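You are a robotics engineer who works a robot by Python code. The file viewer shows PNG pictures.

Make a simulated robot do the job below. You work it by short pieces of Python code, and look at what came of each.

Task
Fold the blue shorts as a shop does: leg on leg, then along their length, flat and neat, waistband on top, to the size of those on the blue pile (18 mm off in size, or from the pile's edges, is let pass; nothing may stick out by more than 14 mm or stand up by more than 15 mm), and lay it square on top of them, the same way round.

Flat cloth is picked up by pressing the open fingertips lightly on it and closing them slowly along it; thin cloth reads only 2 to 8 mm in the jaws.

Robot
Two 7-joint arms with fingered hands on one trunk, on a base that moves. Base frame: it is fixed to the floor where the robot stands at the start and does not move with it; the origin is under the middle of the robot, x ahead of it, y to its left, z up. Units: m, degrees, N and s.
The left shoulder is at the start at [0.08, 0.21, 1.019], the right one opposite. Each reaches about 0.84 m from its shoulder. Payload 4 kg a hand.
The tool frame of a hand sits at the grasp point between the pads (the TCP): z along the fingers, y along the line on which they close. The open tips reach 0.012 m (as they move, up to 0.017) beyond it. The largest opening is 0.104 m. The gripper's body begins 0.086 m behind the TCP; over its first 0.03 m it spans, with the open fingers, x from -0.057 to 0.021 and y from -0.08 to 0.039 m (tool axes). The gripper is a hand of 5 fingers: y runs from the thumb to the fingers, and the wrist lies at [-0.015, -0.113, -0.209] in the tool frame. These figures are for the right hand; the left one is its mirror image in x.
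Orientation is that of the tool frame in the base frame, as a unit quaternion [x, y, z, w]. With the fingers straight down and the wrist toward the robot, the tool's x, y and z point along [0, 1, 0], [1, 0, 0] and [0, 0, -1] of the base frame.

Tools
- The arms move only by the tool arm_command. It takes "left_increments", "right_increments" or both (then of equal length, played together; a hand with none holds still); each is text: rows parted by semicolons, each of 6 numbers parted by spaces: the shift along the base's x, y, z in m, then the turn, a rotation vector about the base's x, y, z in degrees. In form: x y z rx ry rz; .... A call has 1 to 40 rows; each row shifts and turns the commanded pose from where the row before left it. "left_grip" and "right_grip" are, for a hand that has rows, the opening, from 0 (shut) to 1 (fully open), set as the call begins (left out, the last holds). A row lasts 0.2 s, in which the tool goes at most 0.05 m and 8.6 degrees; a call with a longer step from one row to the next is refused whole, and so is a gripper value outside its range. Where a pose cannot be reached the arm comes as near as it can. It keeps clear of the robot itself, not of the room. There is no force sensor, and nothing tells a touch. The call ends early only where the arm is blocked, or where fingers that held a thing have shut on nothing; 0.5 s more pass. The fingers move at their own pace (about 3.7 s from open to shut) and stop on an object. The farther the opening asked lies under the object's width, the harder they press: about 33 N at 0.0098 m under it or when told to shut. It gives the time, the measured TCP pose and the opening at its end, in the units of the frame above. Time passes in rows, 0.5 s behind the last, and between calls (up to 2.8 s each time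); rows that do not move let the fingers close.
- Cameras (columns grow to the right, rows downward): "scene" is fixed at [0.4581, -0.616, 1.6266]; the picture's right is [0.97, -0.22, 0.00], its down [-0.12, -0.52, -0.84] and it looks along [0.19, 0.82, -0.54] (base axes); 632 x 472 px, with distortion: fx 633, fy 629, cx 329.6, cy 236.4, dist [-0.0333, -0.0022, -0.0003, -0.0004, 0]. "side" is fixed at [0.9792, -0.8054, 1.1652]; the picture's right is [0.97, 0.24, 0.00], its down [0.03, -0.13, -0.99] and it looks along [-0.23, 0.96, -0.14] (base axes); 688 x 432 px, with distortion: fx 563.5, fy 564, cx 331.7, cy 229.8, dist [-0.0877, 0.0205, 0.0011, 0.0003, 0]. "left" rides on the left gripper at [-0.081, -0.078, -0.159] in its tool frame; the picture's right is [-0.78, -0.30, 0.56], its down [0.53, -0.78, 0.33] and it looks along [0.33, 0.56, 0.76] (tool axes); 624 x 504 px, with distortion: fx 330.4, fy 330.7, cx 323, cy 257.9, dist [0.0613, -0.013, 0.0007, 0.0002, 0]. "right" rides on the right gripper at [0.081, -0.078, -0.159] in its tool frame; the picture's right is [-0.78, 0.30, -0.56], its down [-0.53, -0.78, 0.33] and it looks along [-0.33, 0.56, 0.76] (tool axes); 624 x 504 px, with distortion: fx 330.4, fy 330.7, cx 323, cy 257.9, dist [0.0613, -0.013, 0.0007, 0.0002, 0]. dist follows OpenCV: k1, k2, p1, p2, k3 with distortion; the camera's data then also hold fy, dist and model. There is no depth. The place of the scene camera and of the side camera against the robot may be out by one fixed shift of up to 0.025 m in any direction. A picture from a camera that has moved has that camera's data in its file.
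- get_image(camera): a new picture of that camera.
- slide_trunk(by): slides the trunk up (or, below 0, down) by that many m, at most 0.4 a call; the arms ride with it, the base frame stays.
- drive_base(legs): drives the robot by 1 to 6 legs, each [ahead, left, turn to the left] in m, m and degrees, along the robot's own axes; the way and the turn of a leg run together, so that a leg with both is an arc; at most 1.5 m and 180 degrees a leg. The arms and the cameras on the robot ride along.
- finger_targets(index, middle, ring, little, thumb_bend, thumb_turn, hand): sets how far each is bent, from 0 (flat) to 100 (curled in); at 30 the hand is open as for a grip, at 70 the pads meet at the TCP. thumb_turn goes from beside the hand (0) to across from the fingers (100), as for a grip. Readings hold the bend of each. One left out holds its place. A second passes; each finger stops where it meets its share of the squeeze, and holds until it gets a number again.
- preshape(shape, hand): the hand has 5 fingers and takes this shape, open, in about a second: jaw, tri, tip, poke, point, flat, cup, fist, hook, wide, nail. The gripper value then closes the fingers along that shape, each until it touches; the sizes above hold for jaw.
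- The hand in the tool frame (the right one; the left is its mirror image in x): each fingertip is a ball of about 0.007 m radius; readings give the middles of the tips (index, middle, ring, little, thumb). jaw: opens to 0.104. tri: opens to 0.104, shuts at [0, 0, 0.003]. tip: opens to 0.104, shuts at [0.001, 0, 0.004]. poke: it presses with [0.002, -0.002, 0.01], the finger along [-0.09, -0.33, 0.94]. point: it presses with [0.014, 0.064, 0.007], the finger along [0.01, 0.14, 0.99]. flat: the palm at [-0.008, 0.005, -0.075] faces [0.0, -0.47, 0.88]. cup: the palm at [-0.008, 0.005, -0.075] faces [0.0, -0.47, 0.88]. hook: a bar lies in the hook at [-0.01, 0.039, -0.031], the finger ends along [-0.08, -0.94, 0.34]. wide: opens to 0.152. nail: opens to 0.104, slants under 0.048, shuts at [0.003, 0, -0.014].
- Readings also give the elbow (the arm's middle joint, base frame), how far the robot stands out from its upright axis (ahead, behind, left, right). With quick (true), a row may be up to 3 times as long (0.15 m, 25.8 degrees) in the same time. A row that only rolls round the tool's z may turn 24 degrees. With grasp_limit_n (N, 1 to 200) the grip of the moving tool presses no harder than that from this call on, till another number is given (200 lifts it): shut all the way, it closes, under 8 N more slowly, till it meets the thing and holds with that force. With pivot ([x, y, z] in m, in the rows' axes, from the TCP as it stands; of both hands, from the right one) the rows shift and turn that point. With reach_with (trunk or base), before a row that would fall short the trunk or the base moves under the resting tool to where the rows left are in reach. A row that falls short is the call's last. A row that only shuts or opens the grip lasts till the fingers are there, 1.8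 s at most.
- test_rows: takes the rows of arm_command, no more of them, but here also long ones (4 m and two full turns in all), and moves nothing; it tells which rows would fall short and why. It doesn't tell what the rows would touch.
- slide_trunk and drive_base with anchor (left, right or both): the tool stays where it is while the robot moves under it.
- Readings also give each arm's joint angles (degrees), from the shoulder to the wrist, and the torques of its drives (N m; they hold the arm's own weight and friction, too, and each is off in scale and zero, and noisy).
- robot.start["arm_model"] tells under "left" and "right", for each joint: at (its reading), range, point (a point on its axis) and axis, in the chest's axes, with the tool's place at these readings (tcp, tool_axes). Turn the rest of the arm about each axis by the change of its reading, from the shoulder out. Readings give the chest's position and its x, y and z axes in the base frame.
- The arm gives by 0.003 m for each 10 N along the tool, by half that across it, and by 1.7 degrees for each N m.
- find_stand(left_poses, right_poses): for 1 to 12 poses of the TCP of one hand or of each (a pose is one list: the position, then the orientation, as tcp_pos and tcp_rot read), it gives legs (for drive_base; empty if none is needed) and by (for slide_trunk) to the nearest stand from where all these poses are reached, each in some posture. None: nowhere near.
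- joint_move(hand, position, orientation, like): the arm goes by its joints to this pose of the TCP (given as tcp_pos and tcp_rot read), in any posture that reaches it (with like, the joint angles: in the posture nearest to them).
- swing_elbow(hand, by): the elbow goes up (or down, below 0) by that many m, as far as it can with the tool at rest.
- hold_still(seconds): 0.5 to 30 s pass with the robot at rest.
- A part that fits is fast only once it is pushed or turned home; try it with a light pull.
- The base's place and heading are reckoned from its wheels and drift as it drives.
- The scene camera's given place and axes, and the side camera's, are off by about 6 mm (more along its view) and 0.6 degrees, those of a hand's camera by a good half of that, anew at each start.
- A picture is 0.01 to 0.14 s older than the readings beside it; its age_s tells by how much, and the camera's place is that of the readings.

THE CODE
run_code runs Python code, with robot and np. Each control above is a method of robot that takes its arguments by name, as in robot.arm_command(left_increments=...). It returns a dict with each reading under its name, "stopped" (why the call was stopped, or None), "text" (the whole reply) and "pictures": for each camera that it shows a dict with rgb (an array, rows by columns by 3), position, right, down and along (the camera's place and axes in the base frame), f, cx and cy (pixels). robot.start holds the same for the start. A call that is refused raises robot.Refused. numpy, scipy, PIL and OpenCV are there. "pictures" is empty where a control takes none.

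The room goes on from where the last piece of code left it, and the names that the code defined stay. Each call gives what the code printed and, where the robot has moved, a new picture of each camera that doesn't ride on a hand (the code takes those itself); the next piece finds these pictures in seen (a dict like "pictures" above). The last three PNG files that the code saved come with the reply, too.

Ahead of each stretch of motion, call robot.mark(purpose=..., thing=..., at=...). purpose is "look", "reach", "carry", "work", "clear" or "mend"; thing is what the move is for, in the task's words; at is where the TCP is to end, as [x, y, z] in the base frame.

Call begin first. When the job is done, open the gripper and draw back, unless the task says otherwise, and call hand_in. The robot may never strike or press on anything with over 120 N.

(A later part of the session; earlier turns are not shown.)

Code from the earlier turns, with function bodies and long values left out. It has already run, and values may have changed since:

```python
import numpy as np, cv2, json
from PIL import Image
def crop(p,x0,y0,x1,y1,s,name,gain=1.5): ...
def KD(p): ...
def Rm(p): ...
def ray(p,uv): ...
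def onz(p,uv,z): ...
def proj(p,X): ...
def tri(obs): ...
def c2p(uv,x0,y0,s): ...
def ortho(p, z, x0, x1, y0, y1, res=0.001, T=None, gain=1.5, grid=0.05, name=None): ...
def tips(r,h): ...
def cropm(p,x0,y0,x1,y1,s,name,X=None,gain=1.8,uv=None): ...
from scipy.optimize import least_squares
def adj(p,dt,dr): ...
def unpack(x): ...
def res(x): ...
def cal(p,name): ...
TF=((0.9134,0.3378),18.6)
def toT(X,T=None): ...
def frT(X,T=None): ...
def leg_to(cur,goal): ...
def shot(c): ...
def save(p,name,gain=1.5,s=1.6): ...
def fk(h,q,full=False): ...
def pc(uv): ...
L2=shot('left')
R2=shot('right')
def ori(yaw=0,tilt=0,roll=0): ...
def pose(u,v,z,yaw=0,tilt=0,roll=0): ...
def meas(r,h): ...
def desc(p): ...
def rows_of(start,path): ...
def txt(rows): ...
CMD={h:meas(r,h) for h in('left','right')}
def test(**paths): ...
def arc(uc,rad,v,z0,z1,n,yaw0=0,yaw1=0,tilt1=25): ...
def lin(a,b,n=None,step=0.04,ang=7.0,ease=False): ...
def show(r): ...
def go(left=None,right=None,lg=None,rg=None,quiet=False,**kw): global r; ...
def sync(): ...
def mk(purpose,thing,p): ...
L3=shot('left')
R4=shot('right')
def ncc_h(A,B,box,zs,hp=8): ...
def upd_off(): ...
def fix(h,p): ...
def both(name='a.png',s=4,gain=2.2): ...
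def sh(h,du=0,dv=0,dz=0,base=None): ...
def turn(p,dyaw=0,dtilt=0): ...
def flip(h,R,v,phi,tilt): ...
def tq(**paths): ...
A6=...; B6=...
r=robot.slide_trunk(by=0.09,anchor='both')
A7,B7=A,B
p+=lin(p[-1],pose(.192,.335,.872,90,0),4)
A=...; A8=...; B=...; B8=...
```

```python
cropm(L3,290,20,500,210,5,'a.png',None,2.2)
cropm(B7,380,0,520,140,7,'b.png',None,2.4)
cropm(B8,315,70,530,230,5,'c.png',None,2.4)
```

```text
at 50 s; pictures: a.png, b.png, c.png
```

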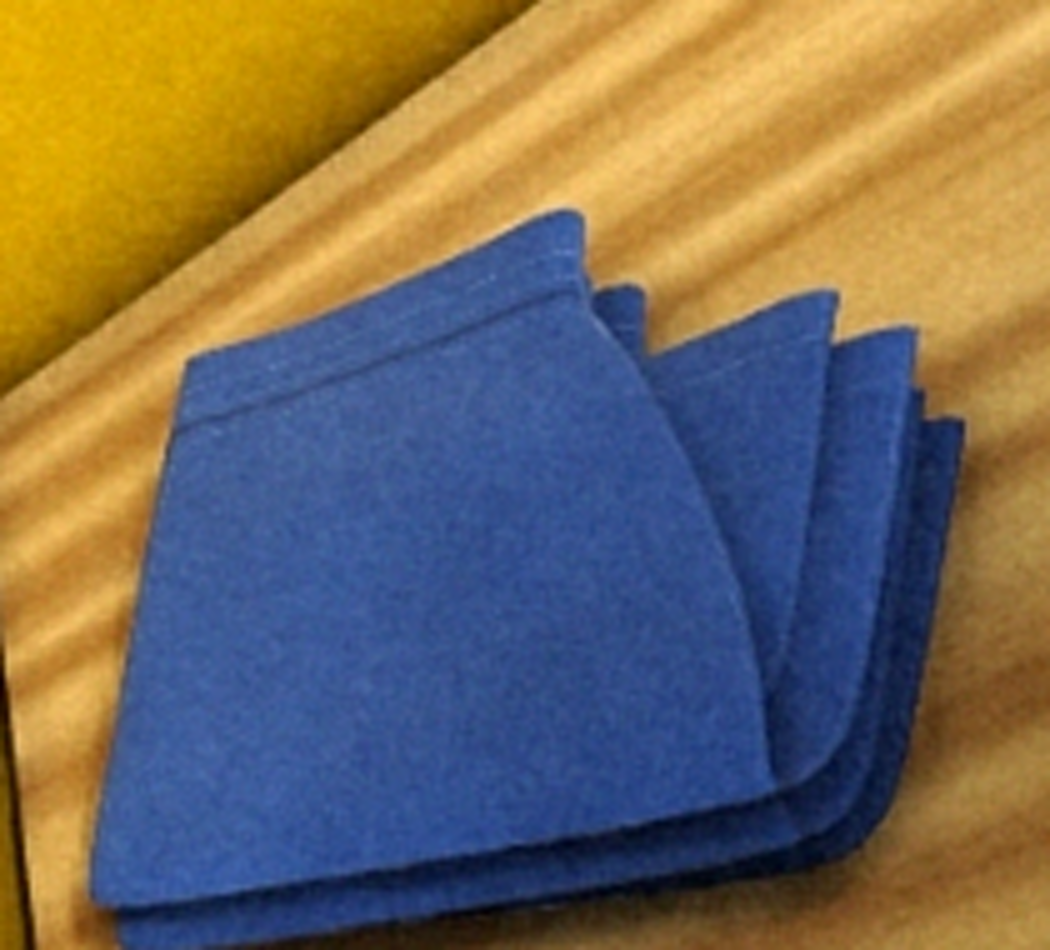

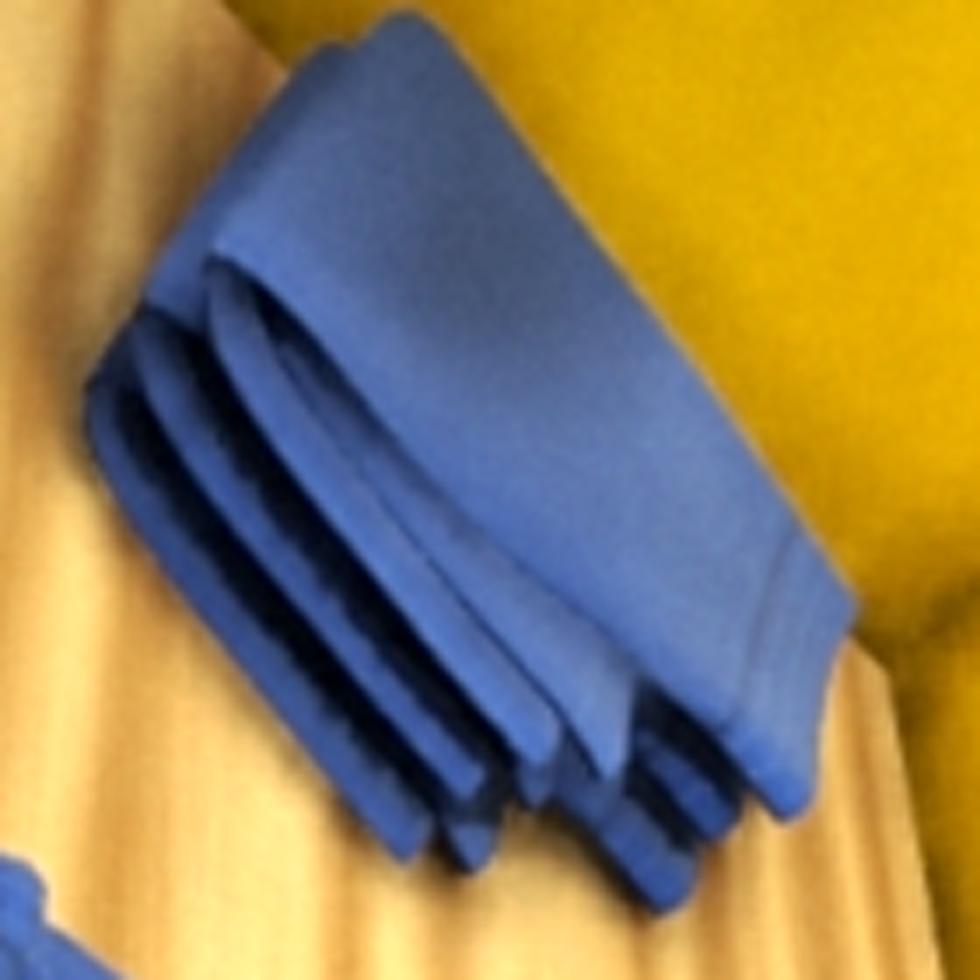

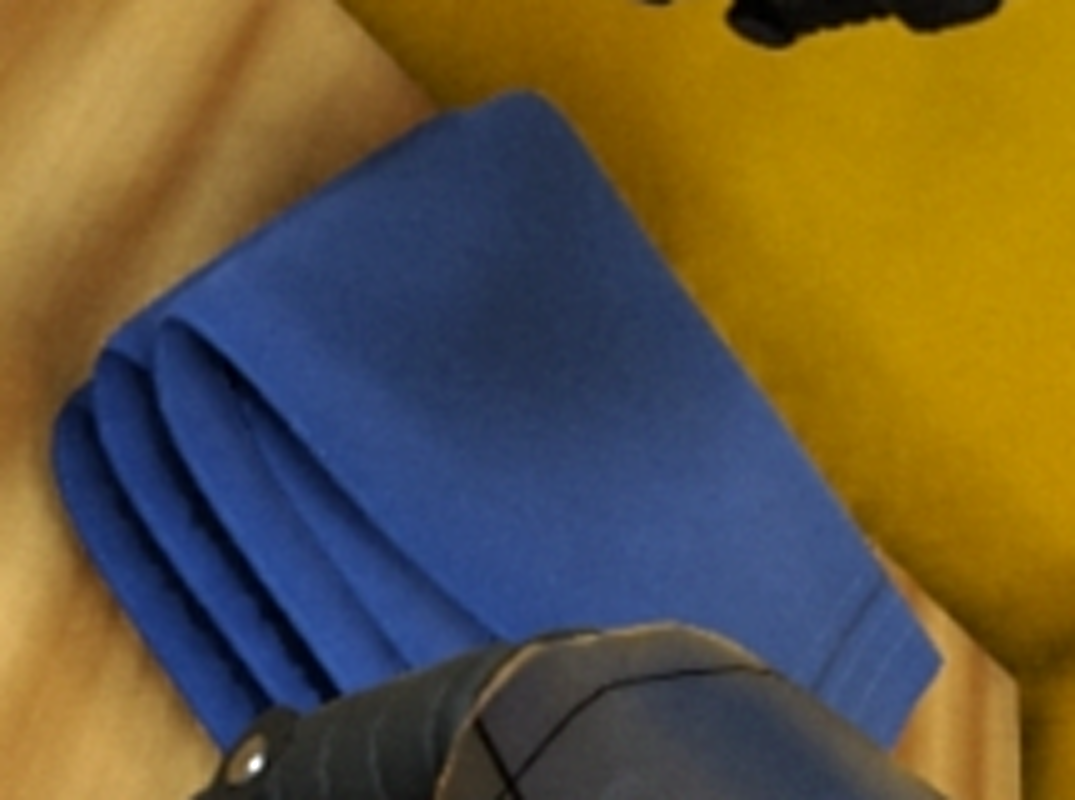

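```python
V={'L2':(L2,'left',(250,0,4.5)),'L3':(L3,'left',(290,20,5)),'R2':(R2,'right',(0,0,4.5)),'B6':(B6,'right',(130,0,6)),'B7':(B7,'right',(380,0,7)),'B8':(B8,'right',(315,70,5)),'A6':(A6,'left',(180,360,4.5)),
'A6f':(A6,'left',(0,0,1.6)),'B7f':(B7,'right',(0,0,1.6)),'R4f':(R4,'right',(250,200,4))}
F={'wc':({'L2':(212,224),'L3':(189,359),'B6':(905,417),'B7':(858,603),'B8':(942,659)},1.0),
'hem a':({'L2':(848,88),'R2':(868,180),'L3':(837,291),'B6':(808,750),'B7':(608,780)},.7),
'hem b':({'L2':(932,117),'R2':(836,263),'L3':(917,328),'B6':(752,765),'B7':(540,768)},.8),
'hem d':({'L2':(988,231),'R2':(805,393),'L3':(964,419),'B6':(670,892),'B7':(410,862)},.7),
'notch':({'L2':(770,597),'L3':(773,783),'B6':(140,362),'B7':(215,252),'B8':(168,318),'A6':(957,258)},1.5),
'wseam':({'L2':(595,118),'L3':(580,288),'B6':(873,630),'B7':(735,718),'A6':(283,288)},1.0),
'wo':({'L2':(592,42),'L3':(578,214),'B6':(965,680),'B7':(795,818),'A6':(212,263)},1.5),
'fl':({'L2':(95,765),'L3':(95,895),'B7':(405,12),'B8':(530,92)},2.5),
'T fl':({'L2':(32,320),'B6':(930,403),'B7':(886,672),'B8':(1016,680)},1.0),
'T nr':({'A6f':(788,18),'B7f':(207,738)},1.5),'T fr':({'A6f':(402,262),'R4f':(420,375)},2.0)}
def madj(p,m):
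    R=Rm(p);return adj(p,m[:3]@R,m[3:]@R)
fn=list(F)
def res2(x):
    M={'left':x[:6],'right':x[6:12]};rr=[x[0:3]/.002,x[3:6]/np.radians(.25),x[6:9]/.002,x[9:12]/np.radians(.25)]
    Cs={k:madj(v[0],M[v[1]]) for k,v in V.items()}
    for i,n in enumerate(fn):
        Xk=x[12+3*i:15+3*i]
        for k,uv in F[n][0].items(): rr.append((proj(Cs[k],Xk)[0]-c2p(uv,*V[k][2]))/F[n][1])
        if n[0]=='T': rr.append([(Xk[2]-.799)/.0015])
    return np.concatenate(rr)
x0=np.r_[np.zeros(12),np.concatenate([tri([(V[k][0],c2p(uv,*V[k][2])) for k,uv in F[n][0].items()])[0] for n in fn])]
print((res2(x0)**2).sum()/2)
sol=least_squares(res2,x0,loss='soft_l1');x=sol.x;print(sol.cost,x[:12].reshape(-1,3)*[[1000],[57.3],[1000],[57.3]])
MOUNT={'left':x[:6].copy(),'right':x[6:12].copy()}
REF={n:toT(x[12+3*i:15+3*i]) for i,n in enumerate(fn)}
for n in fn:print(n,REF[n])
print(np.round(res2(x)[12:],1))
def hc(p,h): return madj(p,MOUNT[h])
ortho(hc(L3,'left'),0.843,0.1,0.45,0.43,0.78,0.0004,TF,name='a.png',gain=2)
```

```text
254.36317007581226
15.24522487704154 [[ 0.0076  2.2274 -3.5791]
 [-0.32    0.5869 -0.1328]
 [-2.9043 -0.001  -3.3817]
 [-0.0132 -0.2956  0.1228]]
wc [0.4145 0.6506 0.8405]
hem a [0.2943 0.4862 0.8368]
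hem b [0.2726 0.4749 0.8347]
hem d [0.2681 0.4707 0.8045]
notch [0.168  0.5367 0.8402]
wseam [0.3395 0.5376 0.841 ]
wo [0.3691 0.5317 0.8387]
fl [0.2333 0.7129 0.8411]
T fl [0.5197 0.7592 0.8001]
T nr [-0.0007 -0.0042  0.7983]
T fr [ 0.5134 -0.0075  0.799 ]
[ 0.   0.5  0.3 -0.1 -0.2 -0.5  0.5  0.   0.1  0.4  0.4 -0.   0.  -0.3 -0.3  0.1 -0.2  0.8  0.2 -0.2 -0.1 -0.2  0.3 -0.5 -0.1 -0.2 -1.7  2.6 -0.1 -0.4 -0.4
 -0.3  0.4 -0.2  0.3  0.1 -0.5  0.2 -0.5 -0.1  0.3  0.1  0.3  0.4 -0.4  0.2  0.2  0.2  0.  -0.4 -1.   0.2 -0.6 -0.7  0.5  0.6  0.  -0.7 -0.4  0.9  0.1 -0.
  0.2 -0.1  0.2  0.   0.1  0.1  0.5 -0.2  0.2  0.4  0.1  0.  -0.   0.2  0.4 -0.  -0.1  0.1 -0.1  1.2  0.6  0.6  0.4 -0.2 -0.4  0.2  0.7  0.1 -0.7  0.2 -0.
 -0.5 -0.6  0.3  0.   0.2 -0. ]
at 50 s; pictures: a.png
```

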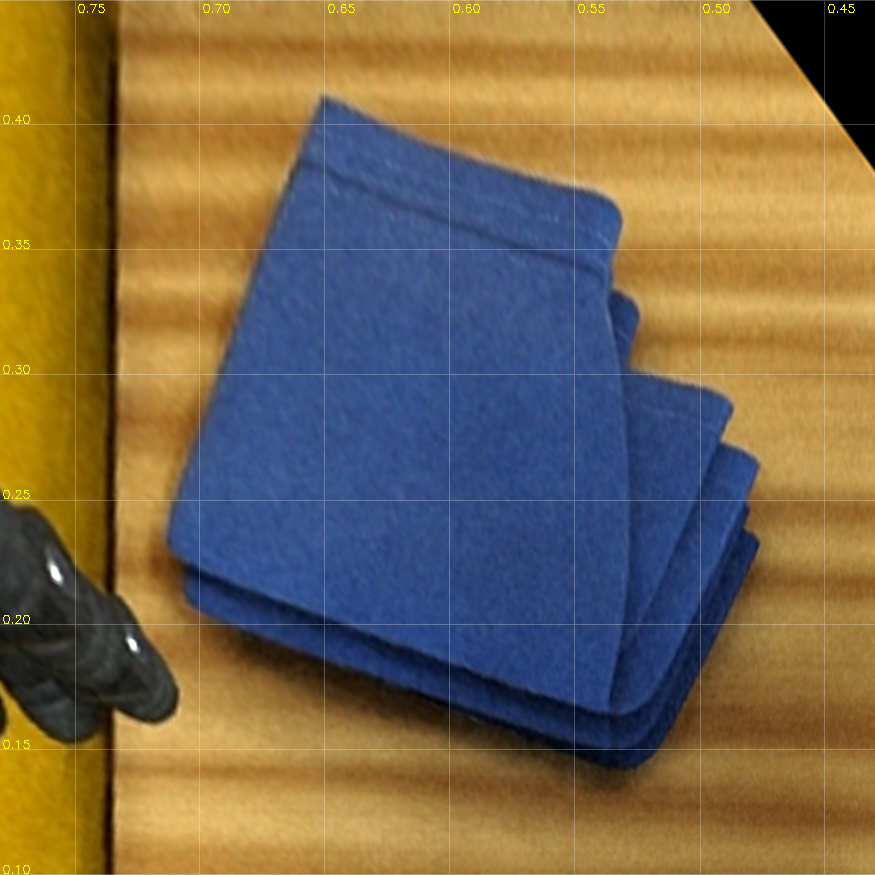

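```python
_o=frT([0.229,0.7145]);PF=((_o[0],_o[1]),TF[1]-19.5)
for n in fn:print(n,toT(frT(REF[n]),PF))
a=ortho(hc(A8,'left'),0.808,0.0,0.3,-0.03,0.42,0.0005,TF,gain=2);b=ortho(hc(B8,'right'),0.808,0.0,0.3,-0.03,0.42,0.0005,TF,gain=2.4)
Image.fromarray(np.vstack([a,b])).save('a.png')
print('hem corners',toT(onz(hc(B7,'right'),[c2p((62,727),195,220,4),c2p((922,886),195,220,4)],0.804)))
print('waist low corner',toT(onz(hc(A8,'left'),[c2p((476,885),320,15,4)],0.808)),'bottom edge',toT(onz(hc(A8,'left'),[c2p((280,960),320,15,4),c2p((110,1014),320,15,4)],0.802)))
```

```text
wc [0.1962 0.0017 0.8405]
hem a [ 0.1378 -0.1934  0.8368]
hem b [ 0.1211 -0.2113  0.8347]
hem d [ 0.1182 -0.2168  0.8045]
notch [ 0.0018 -0.1879  0.8402]
wseam [ 0.1632 -0.1299  0.841 ]
wo [ 0.1931 -0.1255  0.8387]
fl [ 0.0046 -0.0001  0.8411]
T fl [0.2591 0.1391 0.8001]
T nr [ 0.0234 -0.7542  0.7983]
T fr [ 0.5091 -0.5857  0.799 ]
hem corners [[0.0313 0.0292 0.804 ]
 [0.2259 0.0281 0.804 ]]
waist low corner [[0.118  0.3587 0.808 ]] bottom edge [[0.1782 0.3586 0.802 ]
 [0.2378 0.3587 0.802 ]]
at 50 s; pictures: a.png
```

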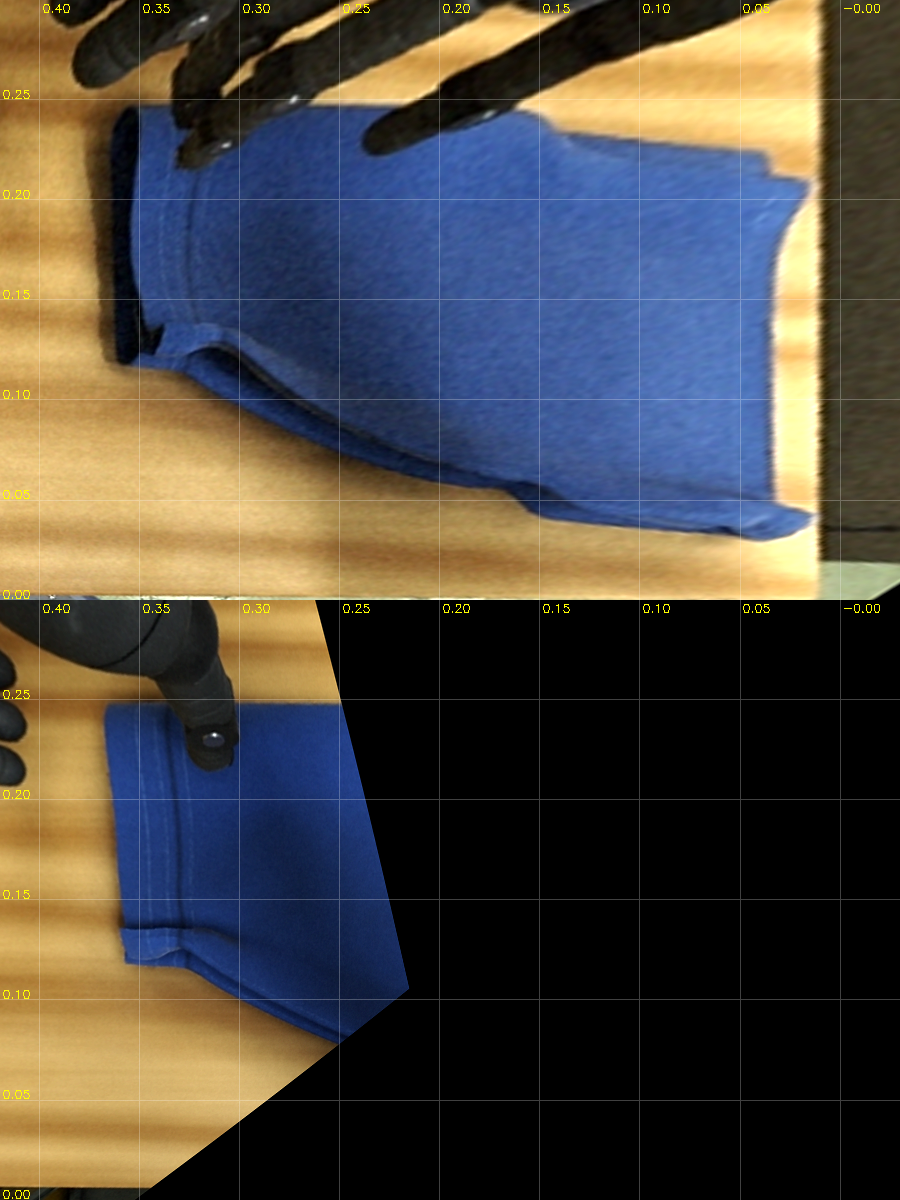

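```python
upd_off()
tr=fix('right',pose(.175,.3435,.8125,90,-6.5))
p=lin(CMD['right'],sh('right',dz=.014,base=tr),4)+[sh('right',dz=.006,base=tr),sh('right',dz=.002,base=tr),tr]
mk('reach','blue shorts, waistband',tr)
go(right=p,rg=.32)
print(toT(tips(r,'right')))
A,B=shot('left'),shot('right')
cropm(B,170,200,420,450,4,'b.png',None,2.4);cropm(A,320,170,460,300,7,'a.png',None,2.2)
```

```text
t 51.3 stopped None
left [  0.149    0.4978   0.9613 -71.7268  10.2675  -0.0367] err [0.  0.6 1. ] w 0.0301 bend [59.0, 59.0, 59.0, 59.0, 59.0, 100.0] elbow [-0.18   0.608  1.201]
    q [61.0, 91.5, -101.3, 63.5, -35.5, 77.6, 88.3] tq [0.15, 12.92, 4.8, -0.74, 0.93, 0.08, 0.0]
right [ 0.1742  0.3443  0.814  90.3119 -6.2573  0.1125] err [-0.2  0.3  2.2] w 0.0334 bend [58.0, 57.0, 57.0, 57.0, 57.0, 100.0] elbow [-0.051  0.082  0.972]
    q [-44.0, 47.3, 23.9, 54.3, 7.2, -80.1, -54.0] tq [-0.89, 15.03, -1.09, 6.64, 0.32, 0.15, -0.18]
[[0.1687 0.3668 0.8078]
 [0.1849 0.3679 0.8076]
 [0.2011 0.3689 0.8104]
 [0.2169 0.3719 0.8234]
 [0.1742 0.3191 0.8135]]
at 51 s; pictures: scene, side, b.png, a.png
```

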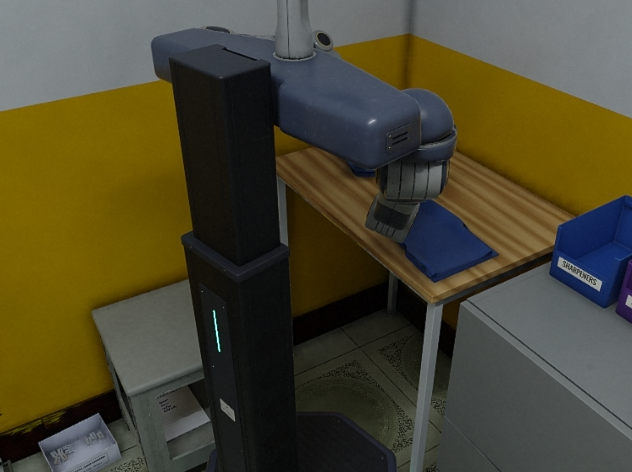

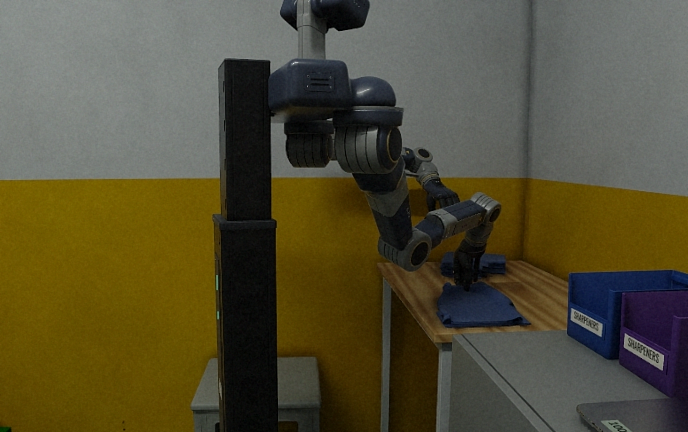

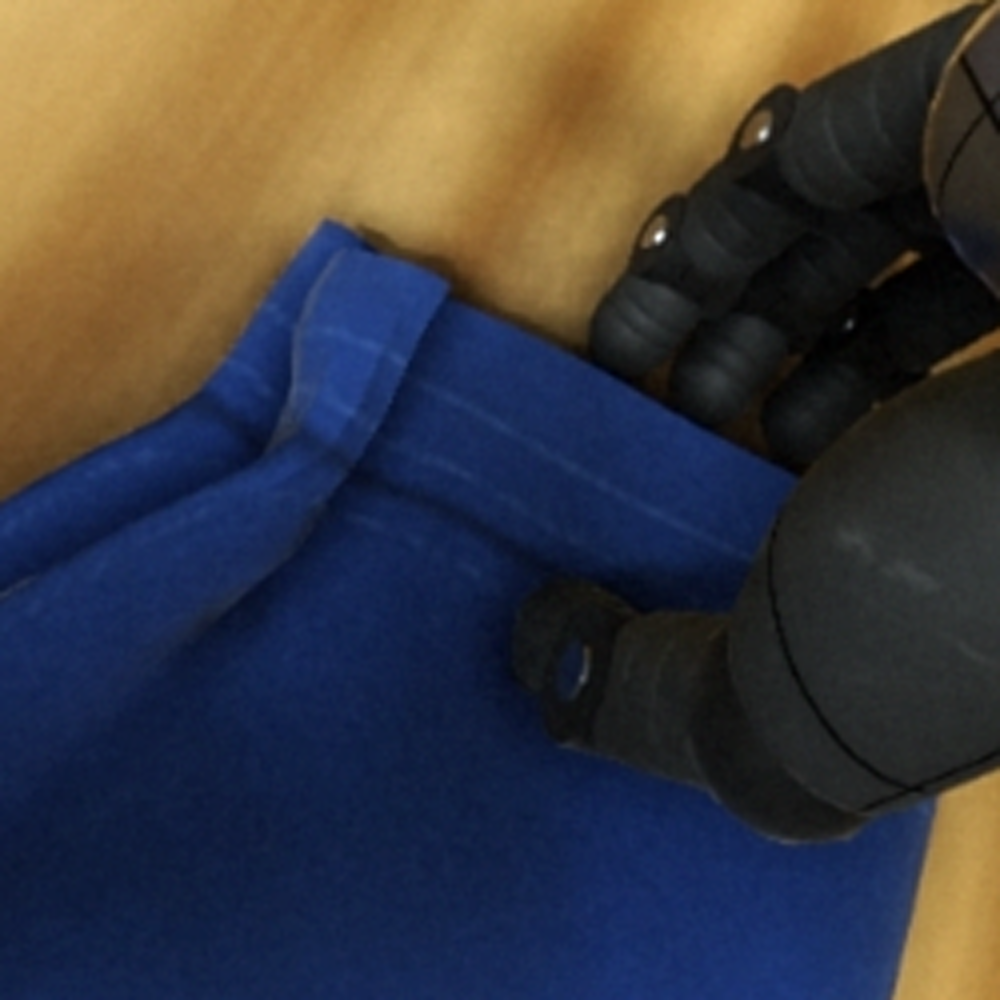

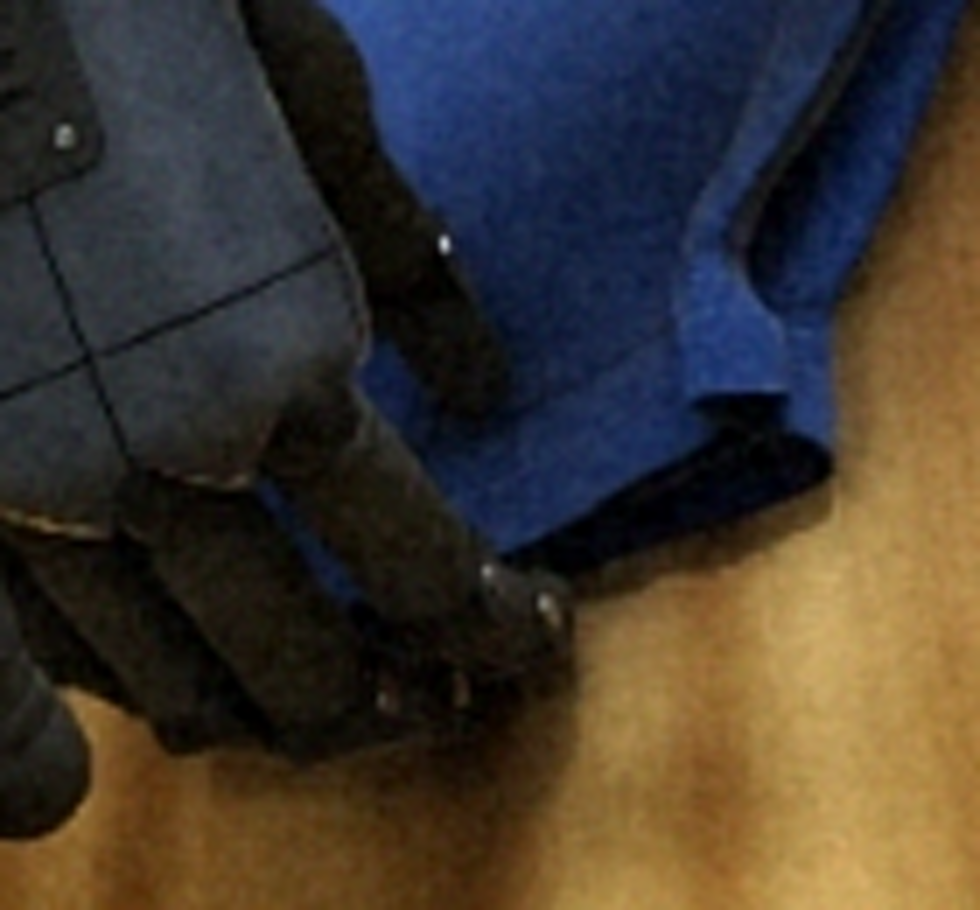

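```python
p=[turn(sh('right',dv=-.014*min(i/8,1),dz=-.0012*min(i,1)),0,-2.5*min(i/4,1)) for i in range(1,11)]
go(right=p,rg=0,grasp_limit_n=12)
print(toT(tips(r,'right')))
A,B=shot('left'),shot('right')
cropm(B,170,200,420,450,4,'b.png',None,2.4);cropm(A,320,170,460,300,7,'a.png',None,2.6)
```

```text
t 53.3 stopped None
left [  0.149    0.4977   0.9614 -71.7268  10.2675  -0.0367] err [-0.   0.5  1.1] w 0.0301 bend [59.0, 59.0, 59.0, 59.0, 59.0, 100.0] elbow [-0.18   0.608  1.201]
    q [61.0, 91.4, -101.3, 63.4, -35.5, 77.6, 88.3] tq [0.37, 13.2, 4.82, -0.65, 0.93, 0.09, -0.01]
right [ 0.1754  0.3306  0.8143 90.0736 -8.6537 -0.3212] err [1.  0.6 3.7] w 0.0 bend [70.0, 71.0, 72.0, 72.0, 68.0, 100.0] elbow [-0.051  0.079  0.97 ]
    q [-43.6, 46.7, 23.1, 55.9, 5.8, -82.3, -53.4] tq [-0.13, 14.17, -1.14, 4.45, -0.01, -0.02, -0.09]
[[0.1692 0.3356 0.8084]
 [0.1876 0.3318 0.8089]
 [0.2037 0.3306 0.8142]
 [0.2182 0.3348 0.8261]
 [0.1756 0.319  0.8127]]
at 53 s; pictures: scene, side, b.png, a.png
```

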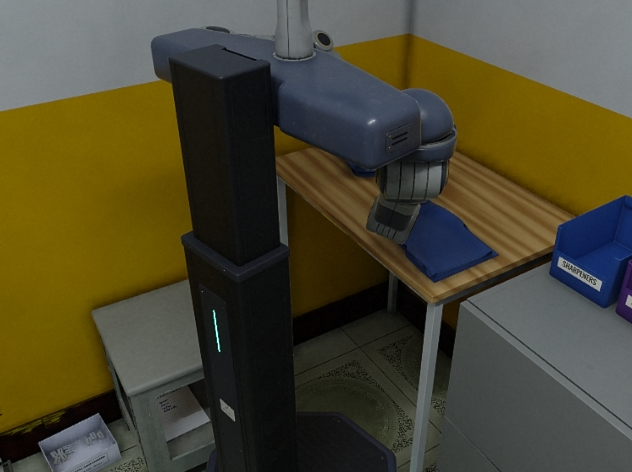

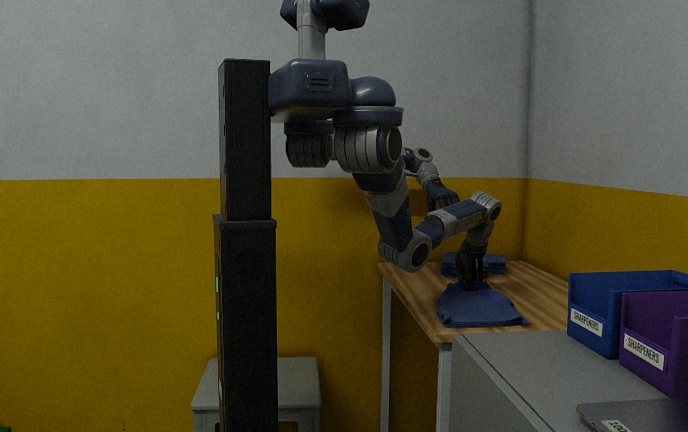

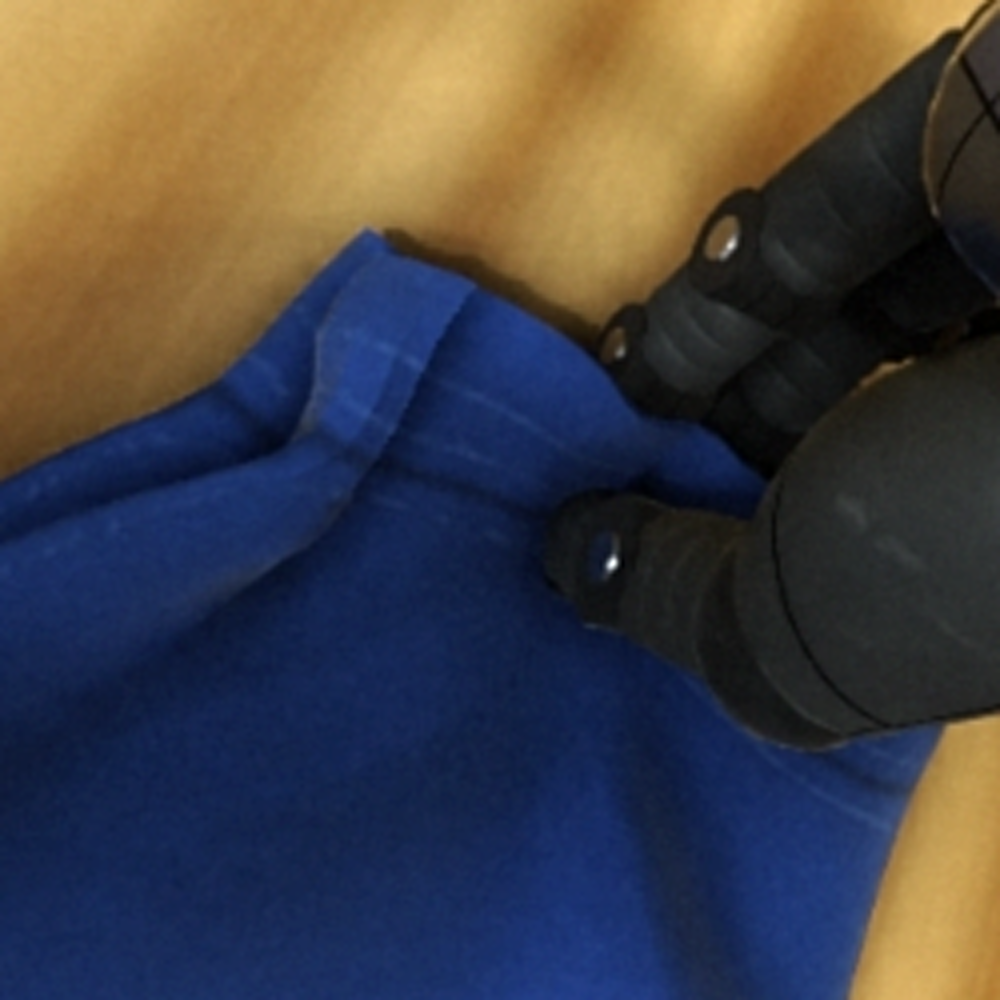

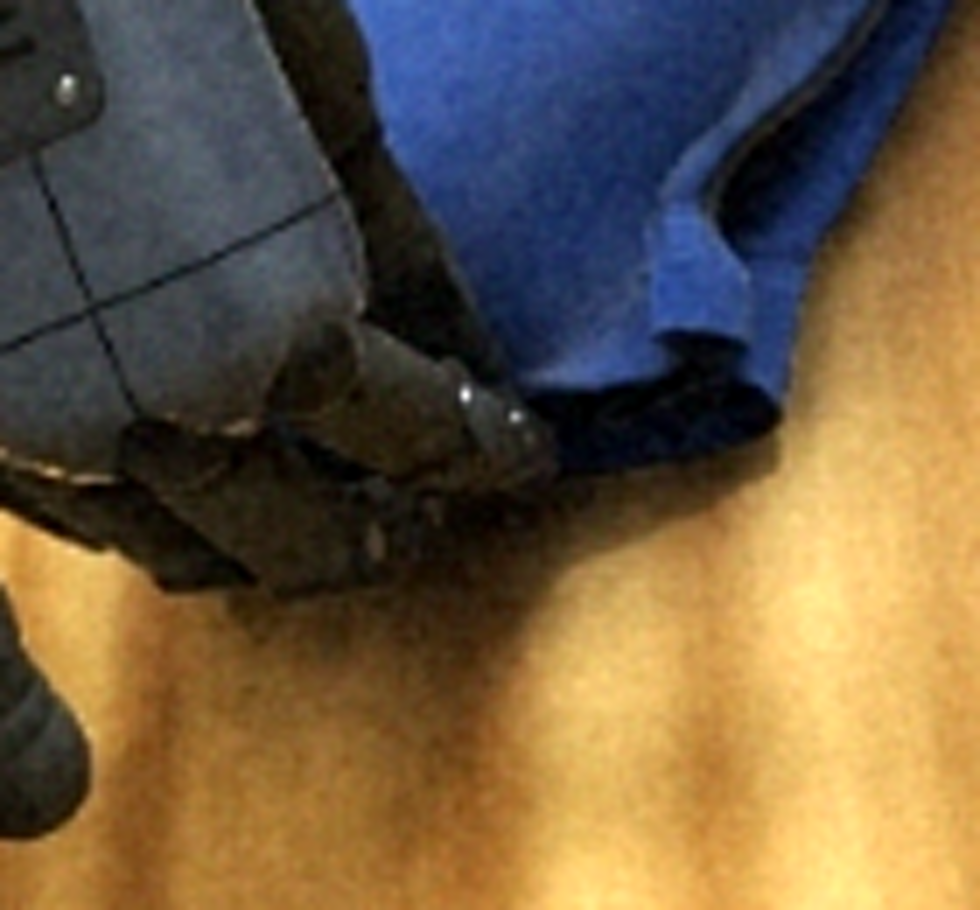

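```python
p=[sh('right',dz=z,dv=v) for z,v in[(.004,0),(.011,0),(.020,0),(.030,-.001),(.038,-.002),(.043,-.003)]]
mk('work','blue shorts: fold along their length',pose(.175,.06,.84))
go(right=p)
A,B=shot('left'),shot('right')
save(B,'b.png',1.8);cropm(A,320,130,480,290,6,'a.png',None,3.0)
```

```text
t 55.0 stopped None
left [  0.1494   0.4978   0.9612 -71.7268  10.2675  -0.0367] err [0.3 0.6 0.9] w 0.0301 bend [59.0, 59.0, 59.0, 59.0, 59.0, 100.0] elbow [-0.18   0.608  1.201]
    q [61.0, 91.5, -101.3, 63.5, -35.5, 77.6, 88.3] tq [0.49, 13.21, 4.82, -0.41, 0.94, 0.06, 0.01]
right [ 0.1749  0.3269  0.8542 90.1989 -8.8593 -0.1608] err [ 0.4 -0.2  0.6] w 0.0 bend [70.0, 71.0, 72.0, 72.0, 69.0, 100.0] elbow [-0.047  0.086  0.977]
    q [-43.5, 48.8, 22.2, 60.5, 5.4, -88.9, -51.6] tq [0.05, 17.54, -1.48, 7.26, 0.5, 0.2, -0.11]
at 55 s; pictures: scene, side, b.png, a.png
```

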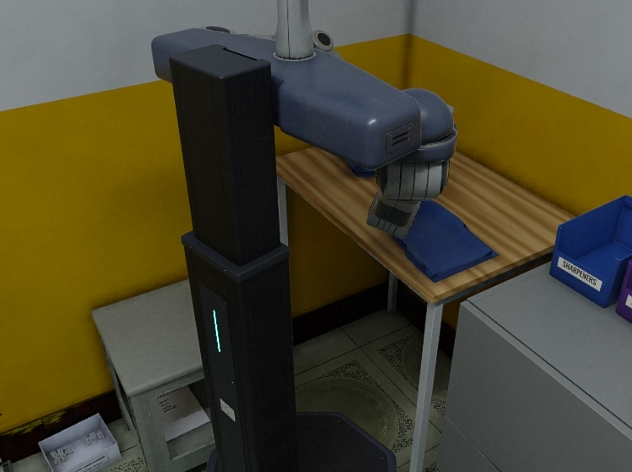

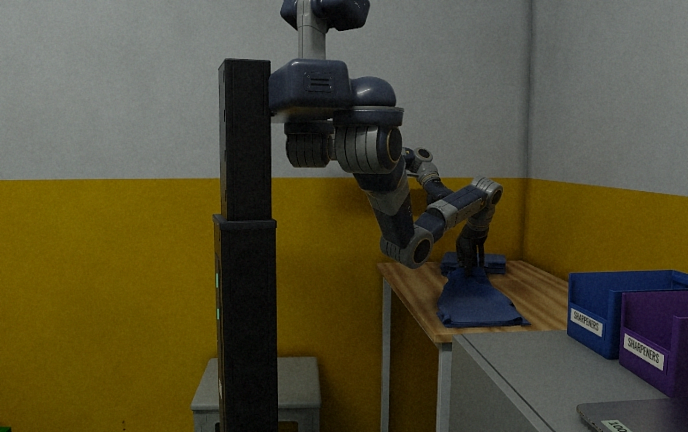

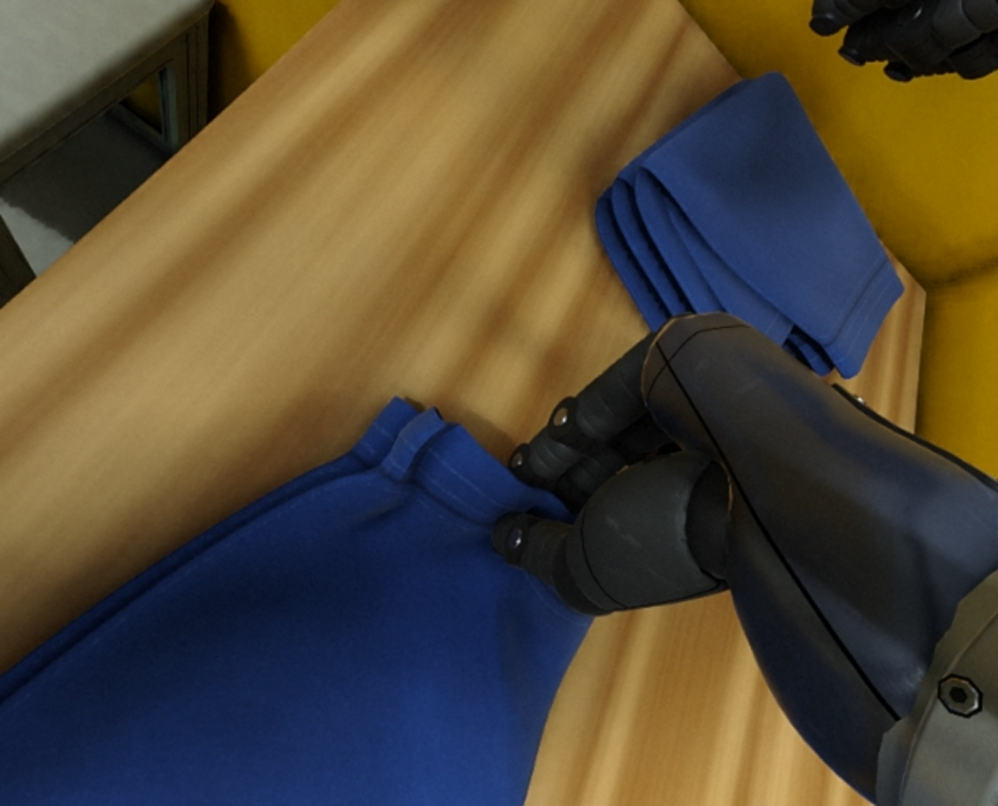

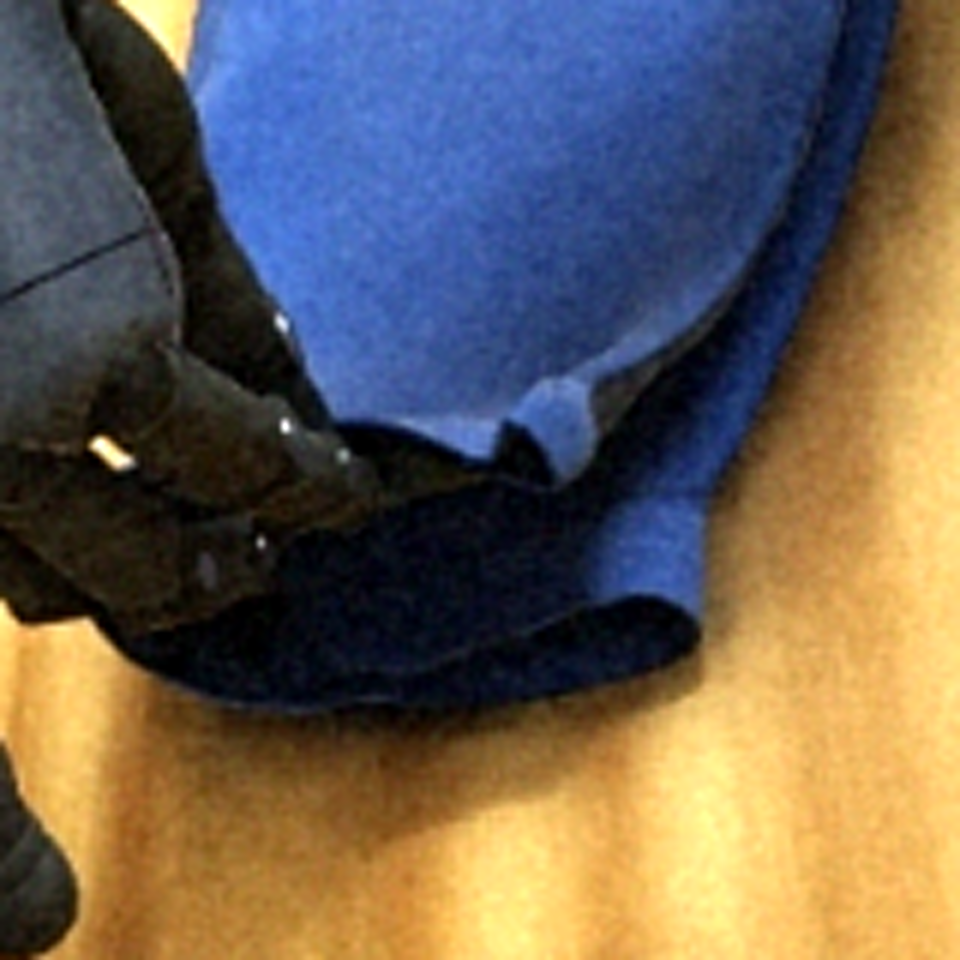

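```python
upd_off()
mk('mend','blue shorts, waistband',pose(.142,.345,.815))
p=[fix('right',pose(.175,v,z,90,-9)) for v,z in[(.328,.846),(.330,.836),(.332,.827),(.333,.821),(.333,.819)]]
go(right=p,quiet=True)
p=[fix('right',pose(.175,v,z,90,-9)) for v,z in[(.335,.819),(.337,.819),(.340,.819),(.343,.820),(.346,.822),(.349,.827),(.352,.836),(.353,.845)]]
p+=lin(p[-1],fix('right',pose(.143,.348,.850,90,-12)),3)
go(right=p,rg=.36)
A,B=shot('left'),shot('right')
cropm(B,170,200,420,450,4,'b.png',None,2.4);cropm(A,320,160,480,290,6,'a.png',None,3.0)
```

```text
t 58.8 stopped None
left [  0.1491   0.4977   0.9612 -71.7268  10.2675  -0.0367] err [0.1 0.6 0.9] w 0.0301 bend [59.0, 59.0, 59.0, 59.0, 59.0, 100.0] elbow [-0.18   0.608  1.201]
    q [61.0, 91.4, -101.4, 63.5, -35.5, 77.6, 88.3] tq [0.31, 13.24, 4.87, -0.61, 0.92, 0.05, 0.01]
right [  0.1423   0.3473   0.8503  90.1642 -11.8564   0.097 ] err [-0.3 -0.9  0.9] w 0.037 bend [55.0, 55.0, 55.0, 56.0, 56.0, 100.0] elbow [-0.06   0.094  0.979]
    q [-48.2, 49.0, 21.3, 59.7, 2.2, -88.8, -46.4] tq [0.34, 18.31, -0.79, 6.74, 0.44, 0.22, -0.09]
at 59 s; pictures: scene, side, b.png, a.png
```

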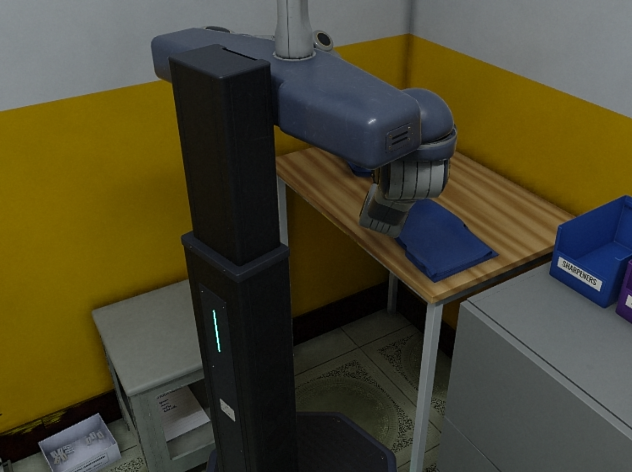

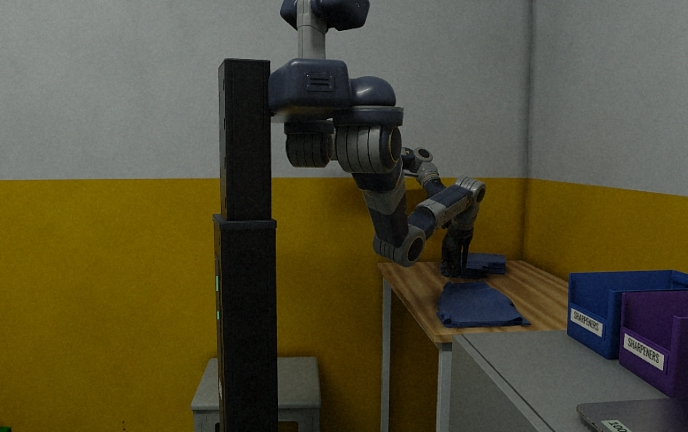

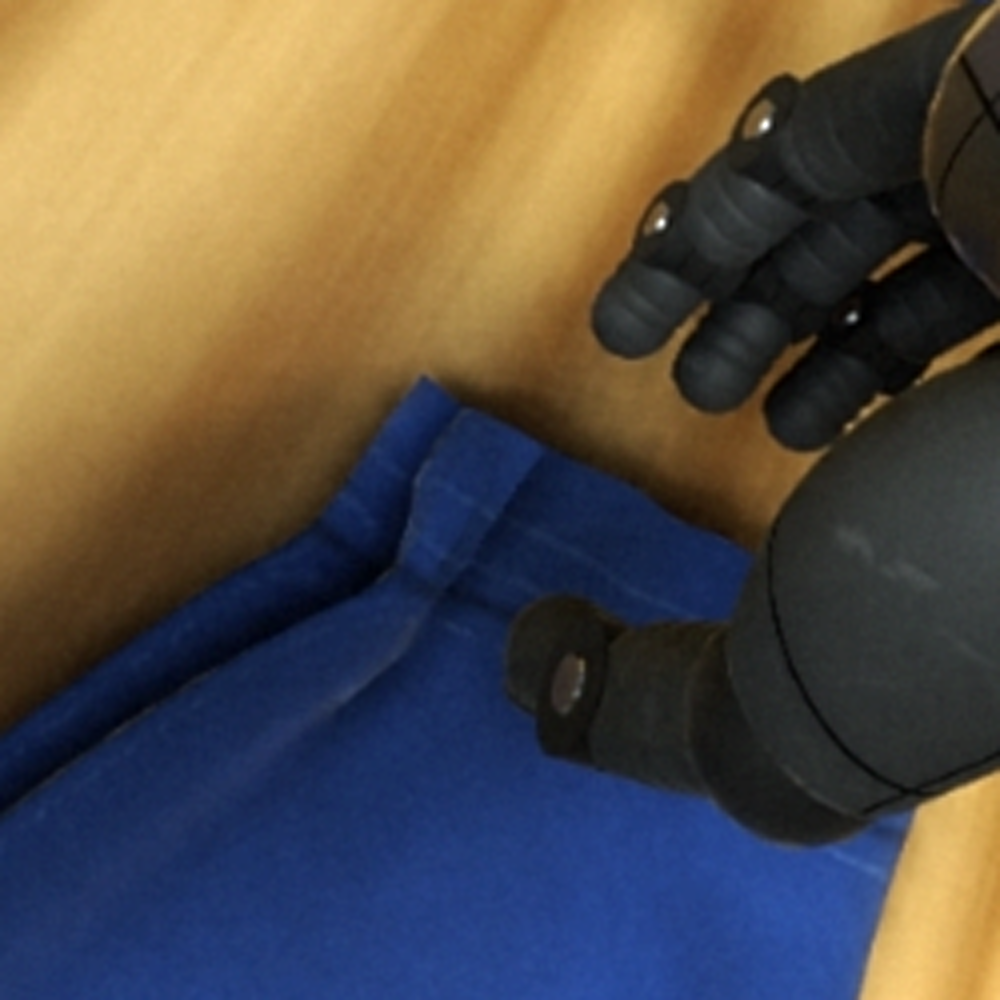

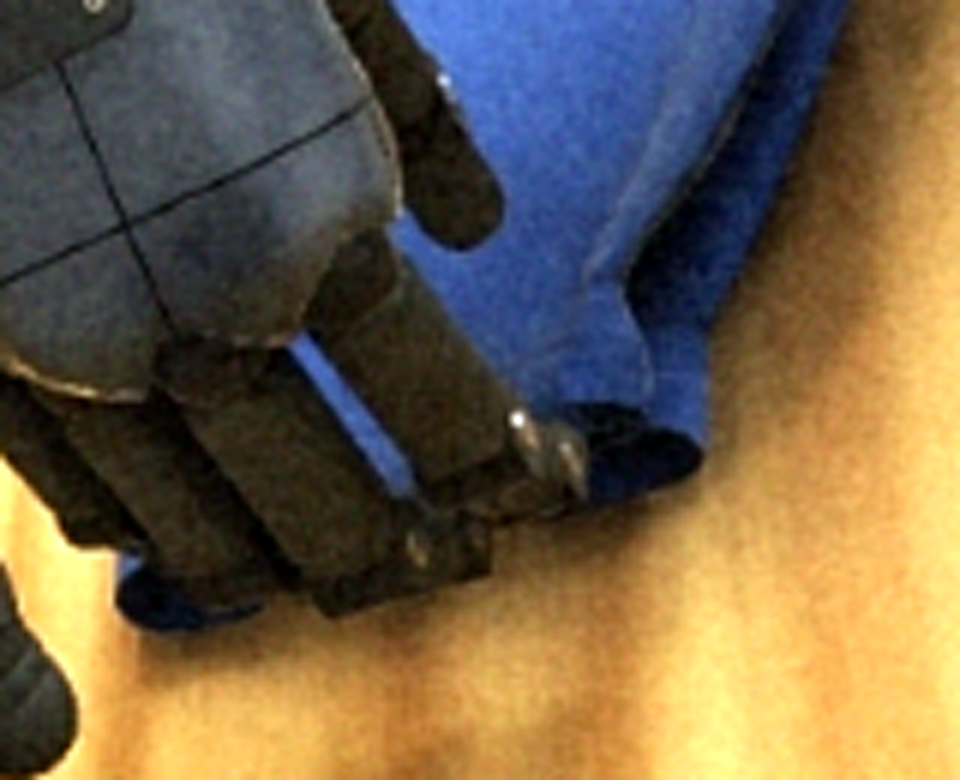

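```python
Ac,Bc=hc(A,'left'),hc(B,'right')
ca=lambda uv:c2p(uv,320,160,6);cb=lambda uv:c2p(uv,170,200,4)
for k,(a,b) in {'low corner':((703,452),(425,376)),'up corner':((643,408),(466,410)),'low seam end':((712,325),(318,520))}.items():
    X_,e=tri([(Ac,ca(a)),(Bc,cb(b))]);print(k,toT(X_),np.round(e,4))
def onv(p,uv,v):
    d=ray(p,uv);o=np.array(p['position']);ot=toT(o);dt=toT(o+d)-ot
    return ot+dt*((v-ot[1])/dt[:,1])[:,None]
print('bottom edge',toT(onz(Ac,[ca((680,485)),ca((600,503))],0.802)))
print(onv(Ac,[ca((703,452)),ca((665,427)),ca((630,432)),ca((590,452)),ca((680,485)),ca((600,503))],0.357))
```

```text
low corner [0.1199 0.3564 0.8078] [0.0005 0.0005]
up corner [0.1255 0.352  0.8198] [0.0003 0.0003]
low seam end [0.1157 0.3275 0.8057] [0.0008 0.0008]
bottom edge [[0.126  0.3578 0.802 ]
 [0.1409 0.3562 0.802 ]]
[[0.1193 0.357  0.8084]
 [0.1221 0.357  0.8189]
 [0.1277 0.357  0.8207]
 [0.1358 0.357  0.8189]
 [0.1263 0.357  0.8009]
 [0.1405 0.357  0.8031]]
at 59 s; pictures: none, as the robot has not moved
```

```python
upd_off()
tr=fix('right',pose(.139,.3425,.8170,90,-12))
p=[sh('right',dz=z,dv=v,base=tr) for z,v in[(.024,.004),(.013,.002),(.005,.001),(.001,0),(0,0)]]
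go(right=p)
print(toT(tips(r,'right')))
A=shot('left');a1=cropm(A,340,180,460,290,6,None,None,3.0)
p=[sh('right',dv=-.016*min(i/8,1),dz=-.004*min(i/7,1)) for i in range(1,10)]
go(right=p,rg=0,grasp_limit_n=12)
print(toT(tips(r,'right')))
A,B=shot('left'),shot('right')
Image.fromarray(np.hstack([a1,cropm(A,340,180,460,290,6,None,None,3.0)])).save('a.png')
cropm(B,170,200,420,450,4,'b.png',None,2.4)
```

```text
t 60.3 stopped None
left [  0.1493   0.4978   0.9612 -71.7268  10.2675  -0.0367] err [0.2 0.7 0.9] w 0.0301 bend [59.0, 59.0, 59.0, 59.0, 59.0, 100.0] elbow [-0.18   0.608  1.201]
    q [61.0, 91.4, -101.4, 63.4, -35.6, 77.6, 88.3] tq [0.37, 13.31, 4.87, -0.56, 0.93, 0.06, 0.01]
right [  0.1392   0.3432   0.8169  90.1761 -11.8378   0.212 ] err [-0.  -0.2  0.8] w 0.0372 bend [55.0, 55.0, 55.0, 56.0, 56.0, 100.0] elbow [-0.067  0.084  0.967]
    q [-48.2, 45.8, 21.4, 58.4, 3.3, -84.6, -47.4] tq [0.19, 16.72, -1.21, 6.83, 0.38, 0.28, -0.11]
[[0.1333 0.3673 0.8075]
 [0.1492 0.3677 0.8079]
 [0.167  0.3688 0.8101]
 [0.1822 0.3737 0.8225]
 [0.1393 0.3159 0.8198]]
t 62.2 stopped None
left [  0.1492   0.4976   0.9612 -71.7268  10.2675  -0.0367] err [0.2 0.5 0.9] w 0.0301 bend [59.0, 59.0, 59.0, 59.0, 59.0, 100.0] elbow [-0.18   0.608  1.201]
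    q [61.0, 91.4, -101.4, 63.4, -35.6, 77.6, 88.3] tq [0.51, 13.31, 4.86, -0.54, 0.94, 0.07, 0.01]
right [  0.1392   0.3277   0.8149  90.1642 -11.8564   0.097 ] err [-0.1  0.3  2.8] w 0.0 bend [69.0, 71.0, 72.0, 72.0, 70.0, 100.0] elbow [-0.07   0.075  0.959]
    q [-47.8, 43.3, 21.7, 62.1, 4.1, -86.1, -48.4] tq [-0.26, 14.37, -1.42, 5.33, 0.13, 0.02, -0.1]
[[0.1318 0.3321 0.8088]
 [0.1505 0.3307 0.8101]
 [0.1676 0.3277 0.8148]
 [0.1807 0.3314 0.8265]
 [0.139  0.3174 0.8127]]
at 62 s; pictures: scene, side, a.png, b.png
```

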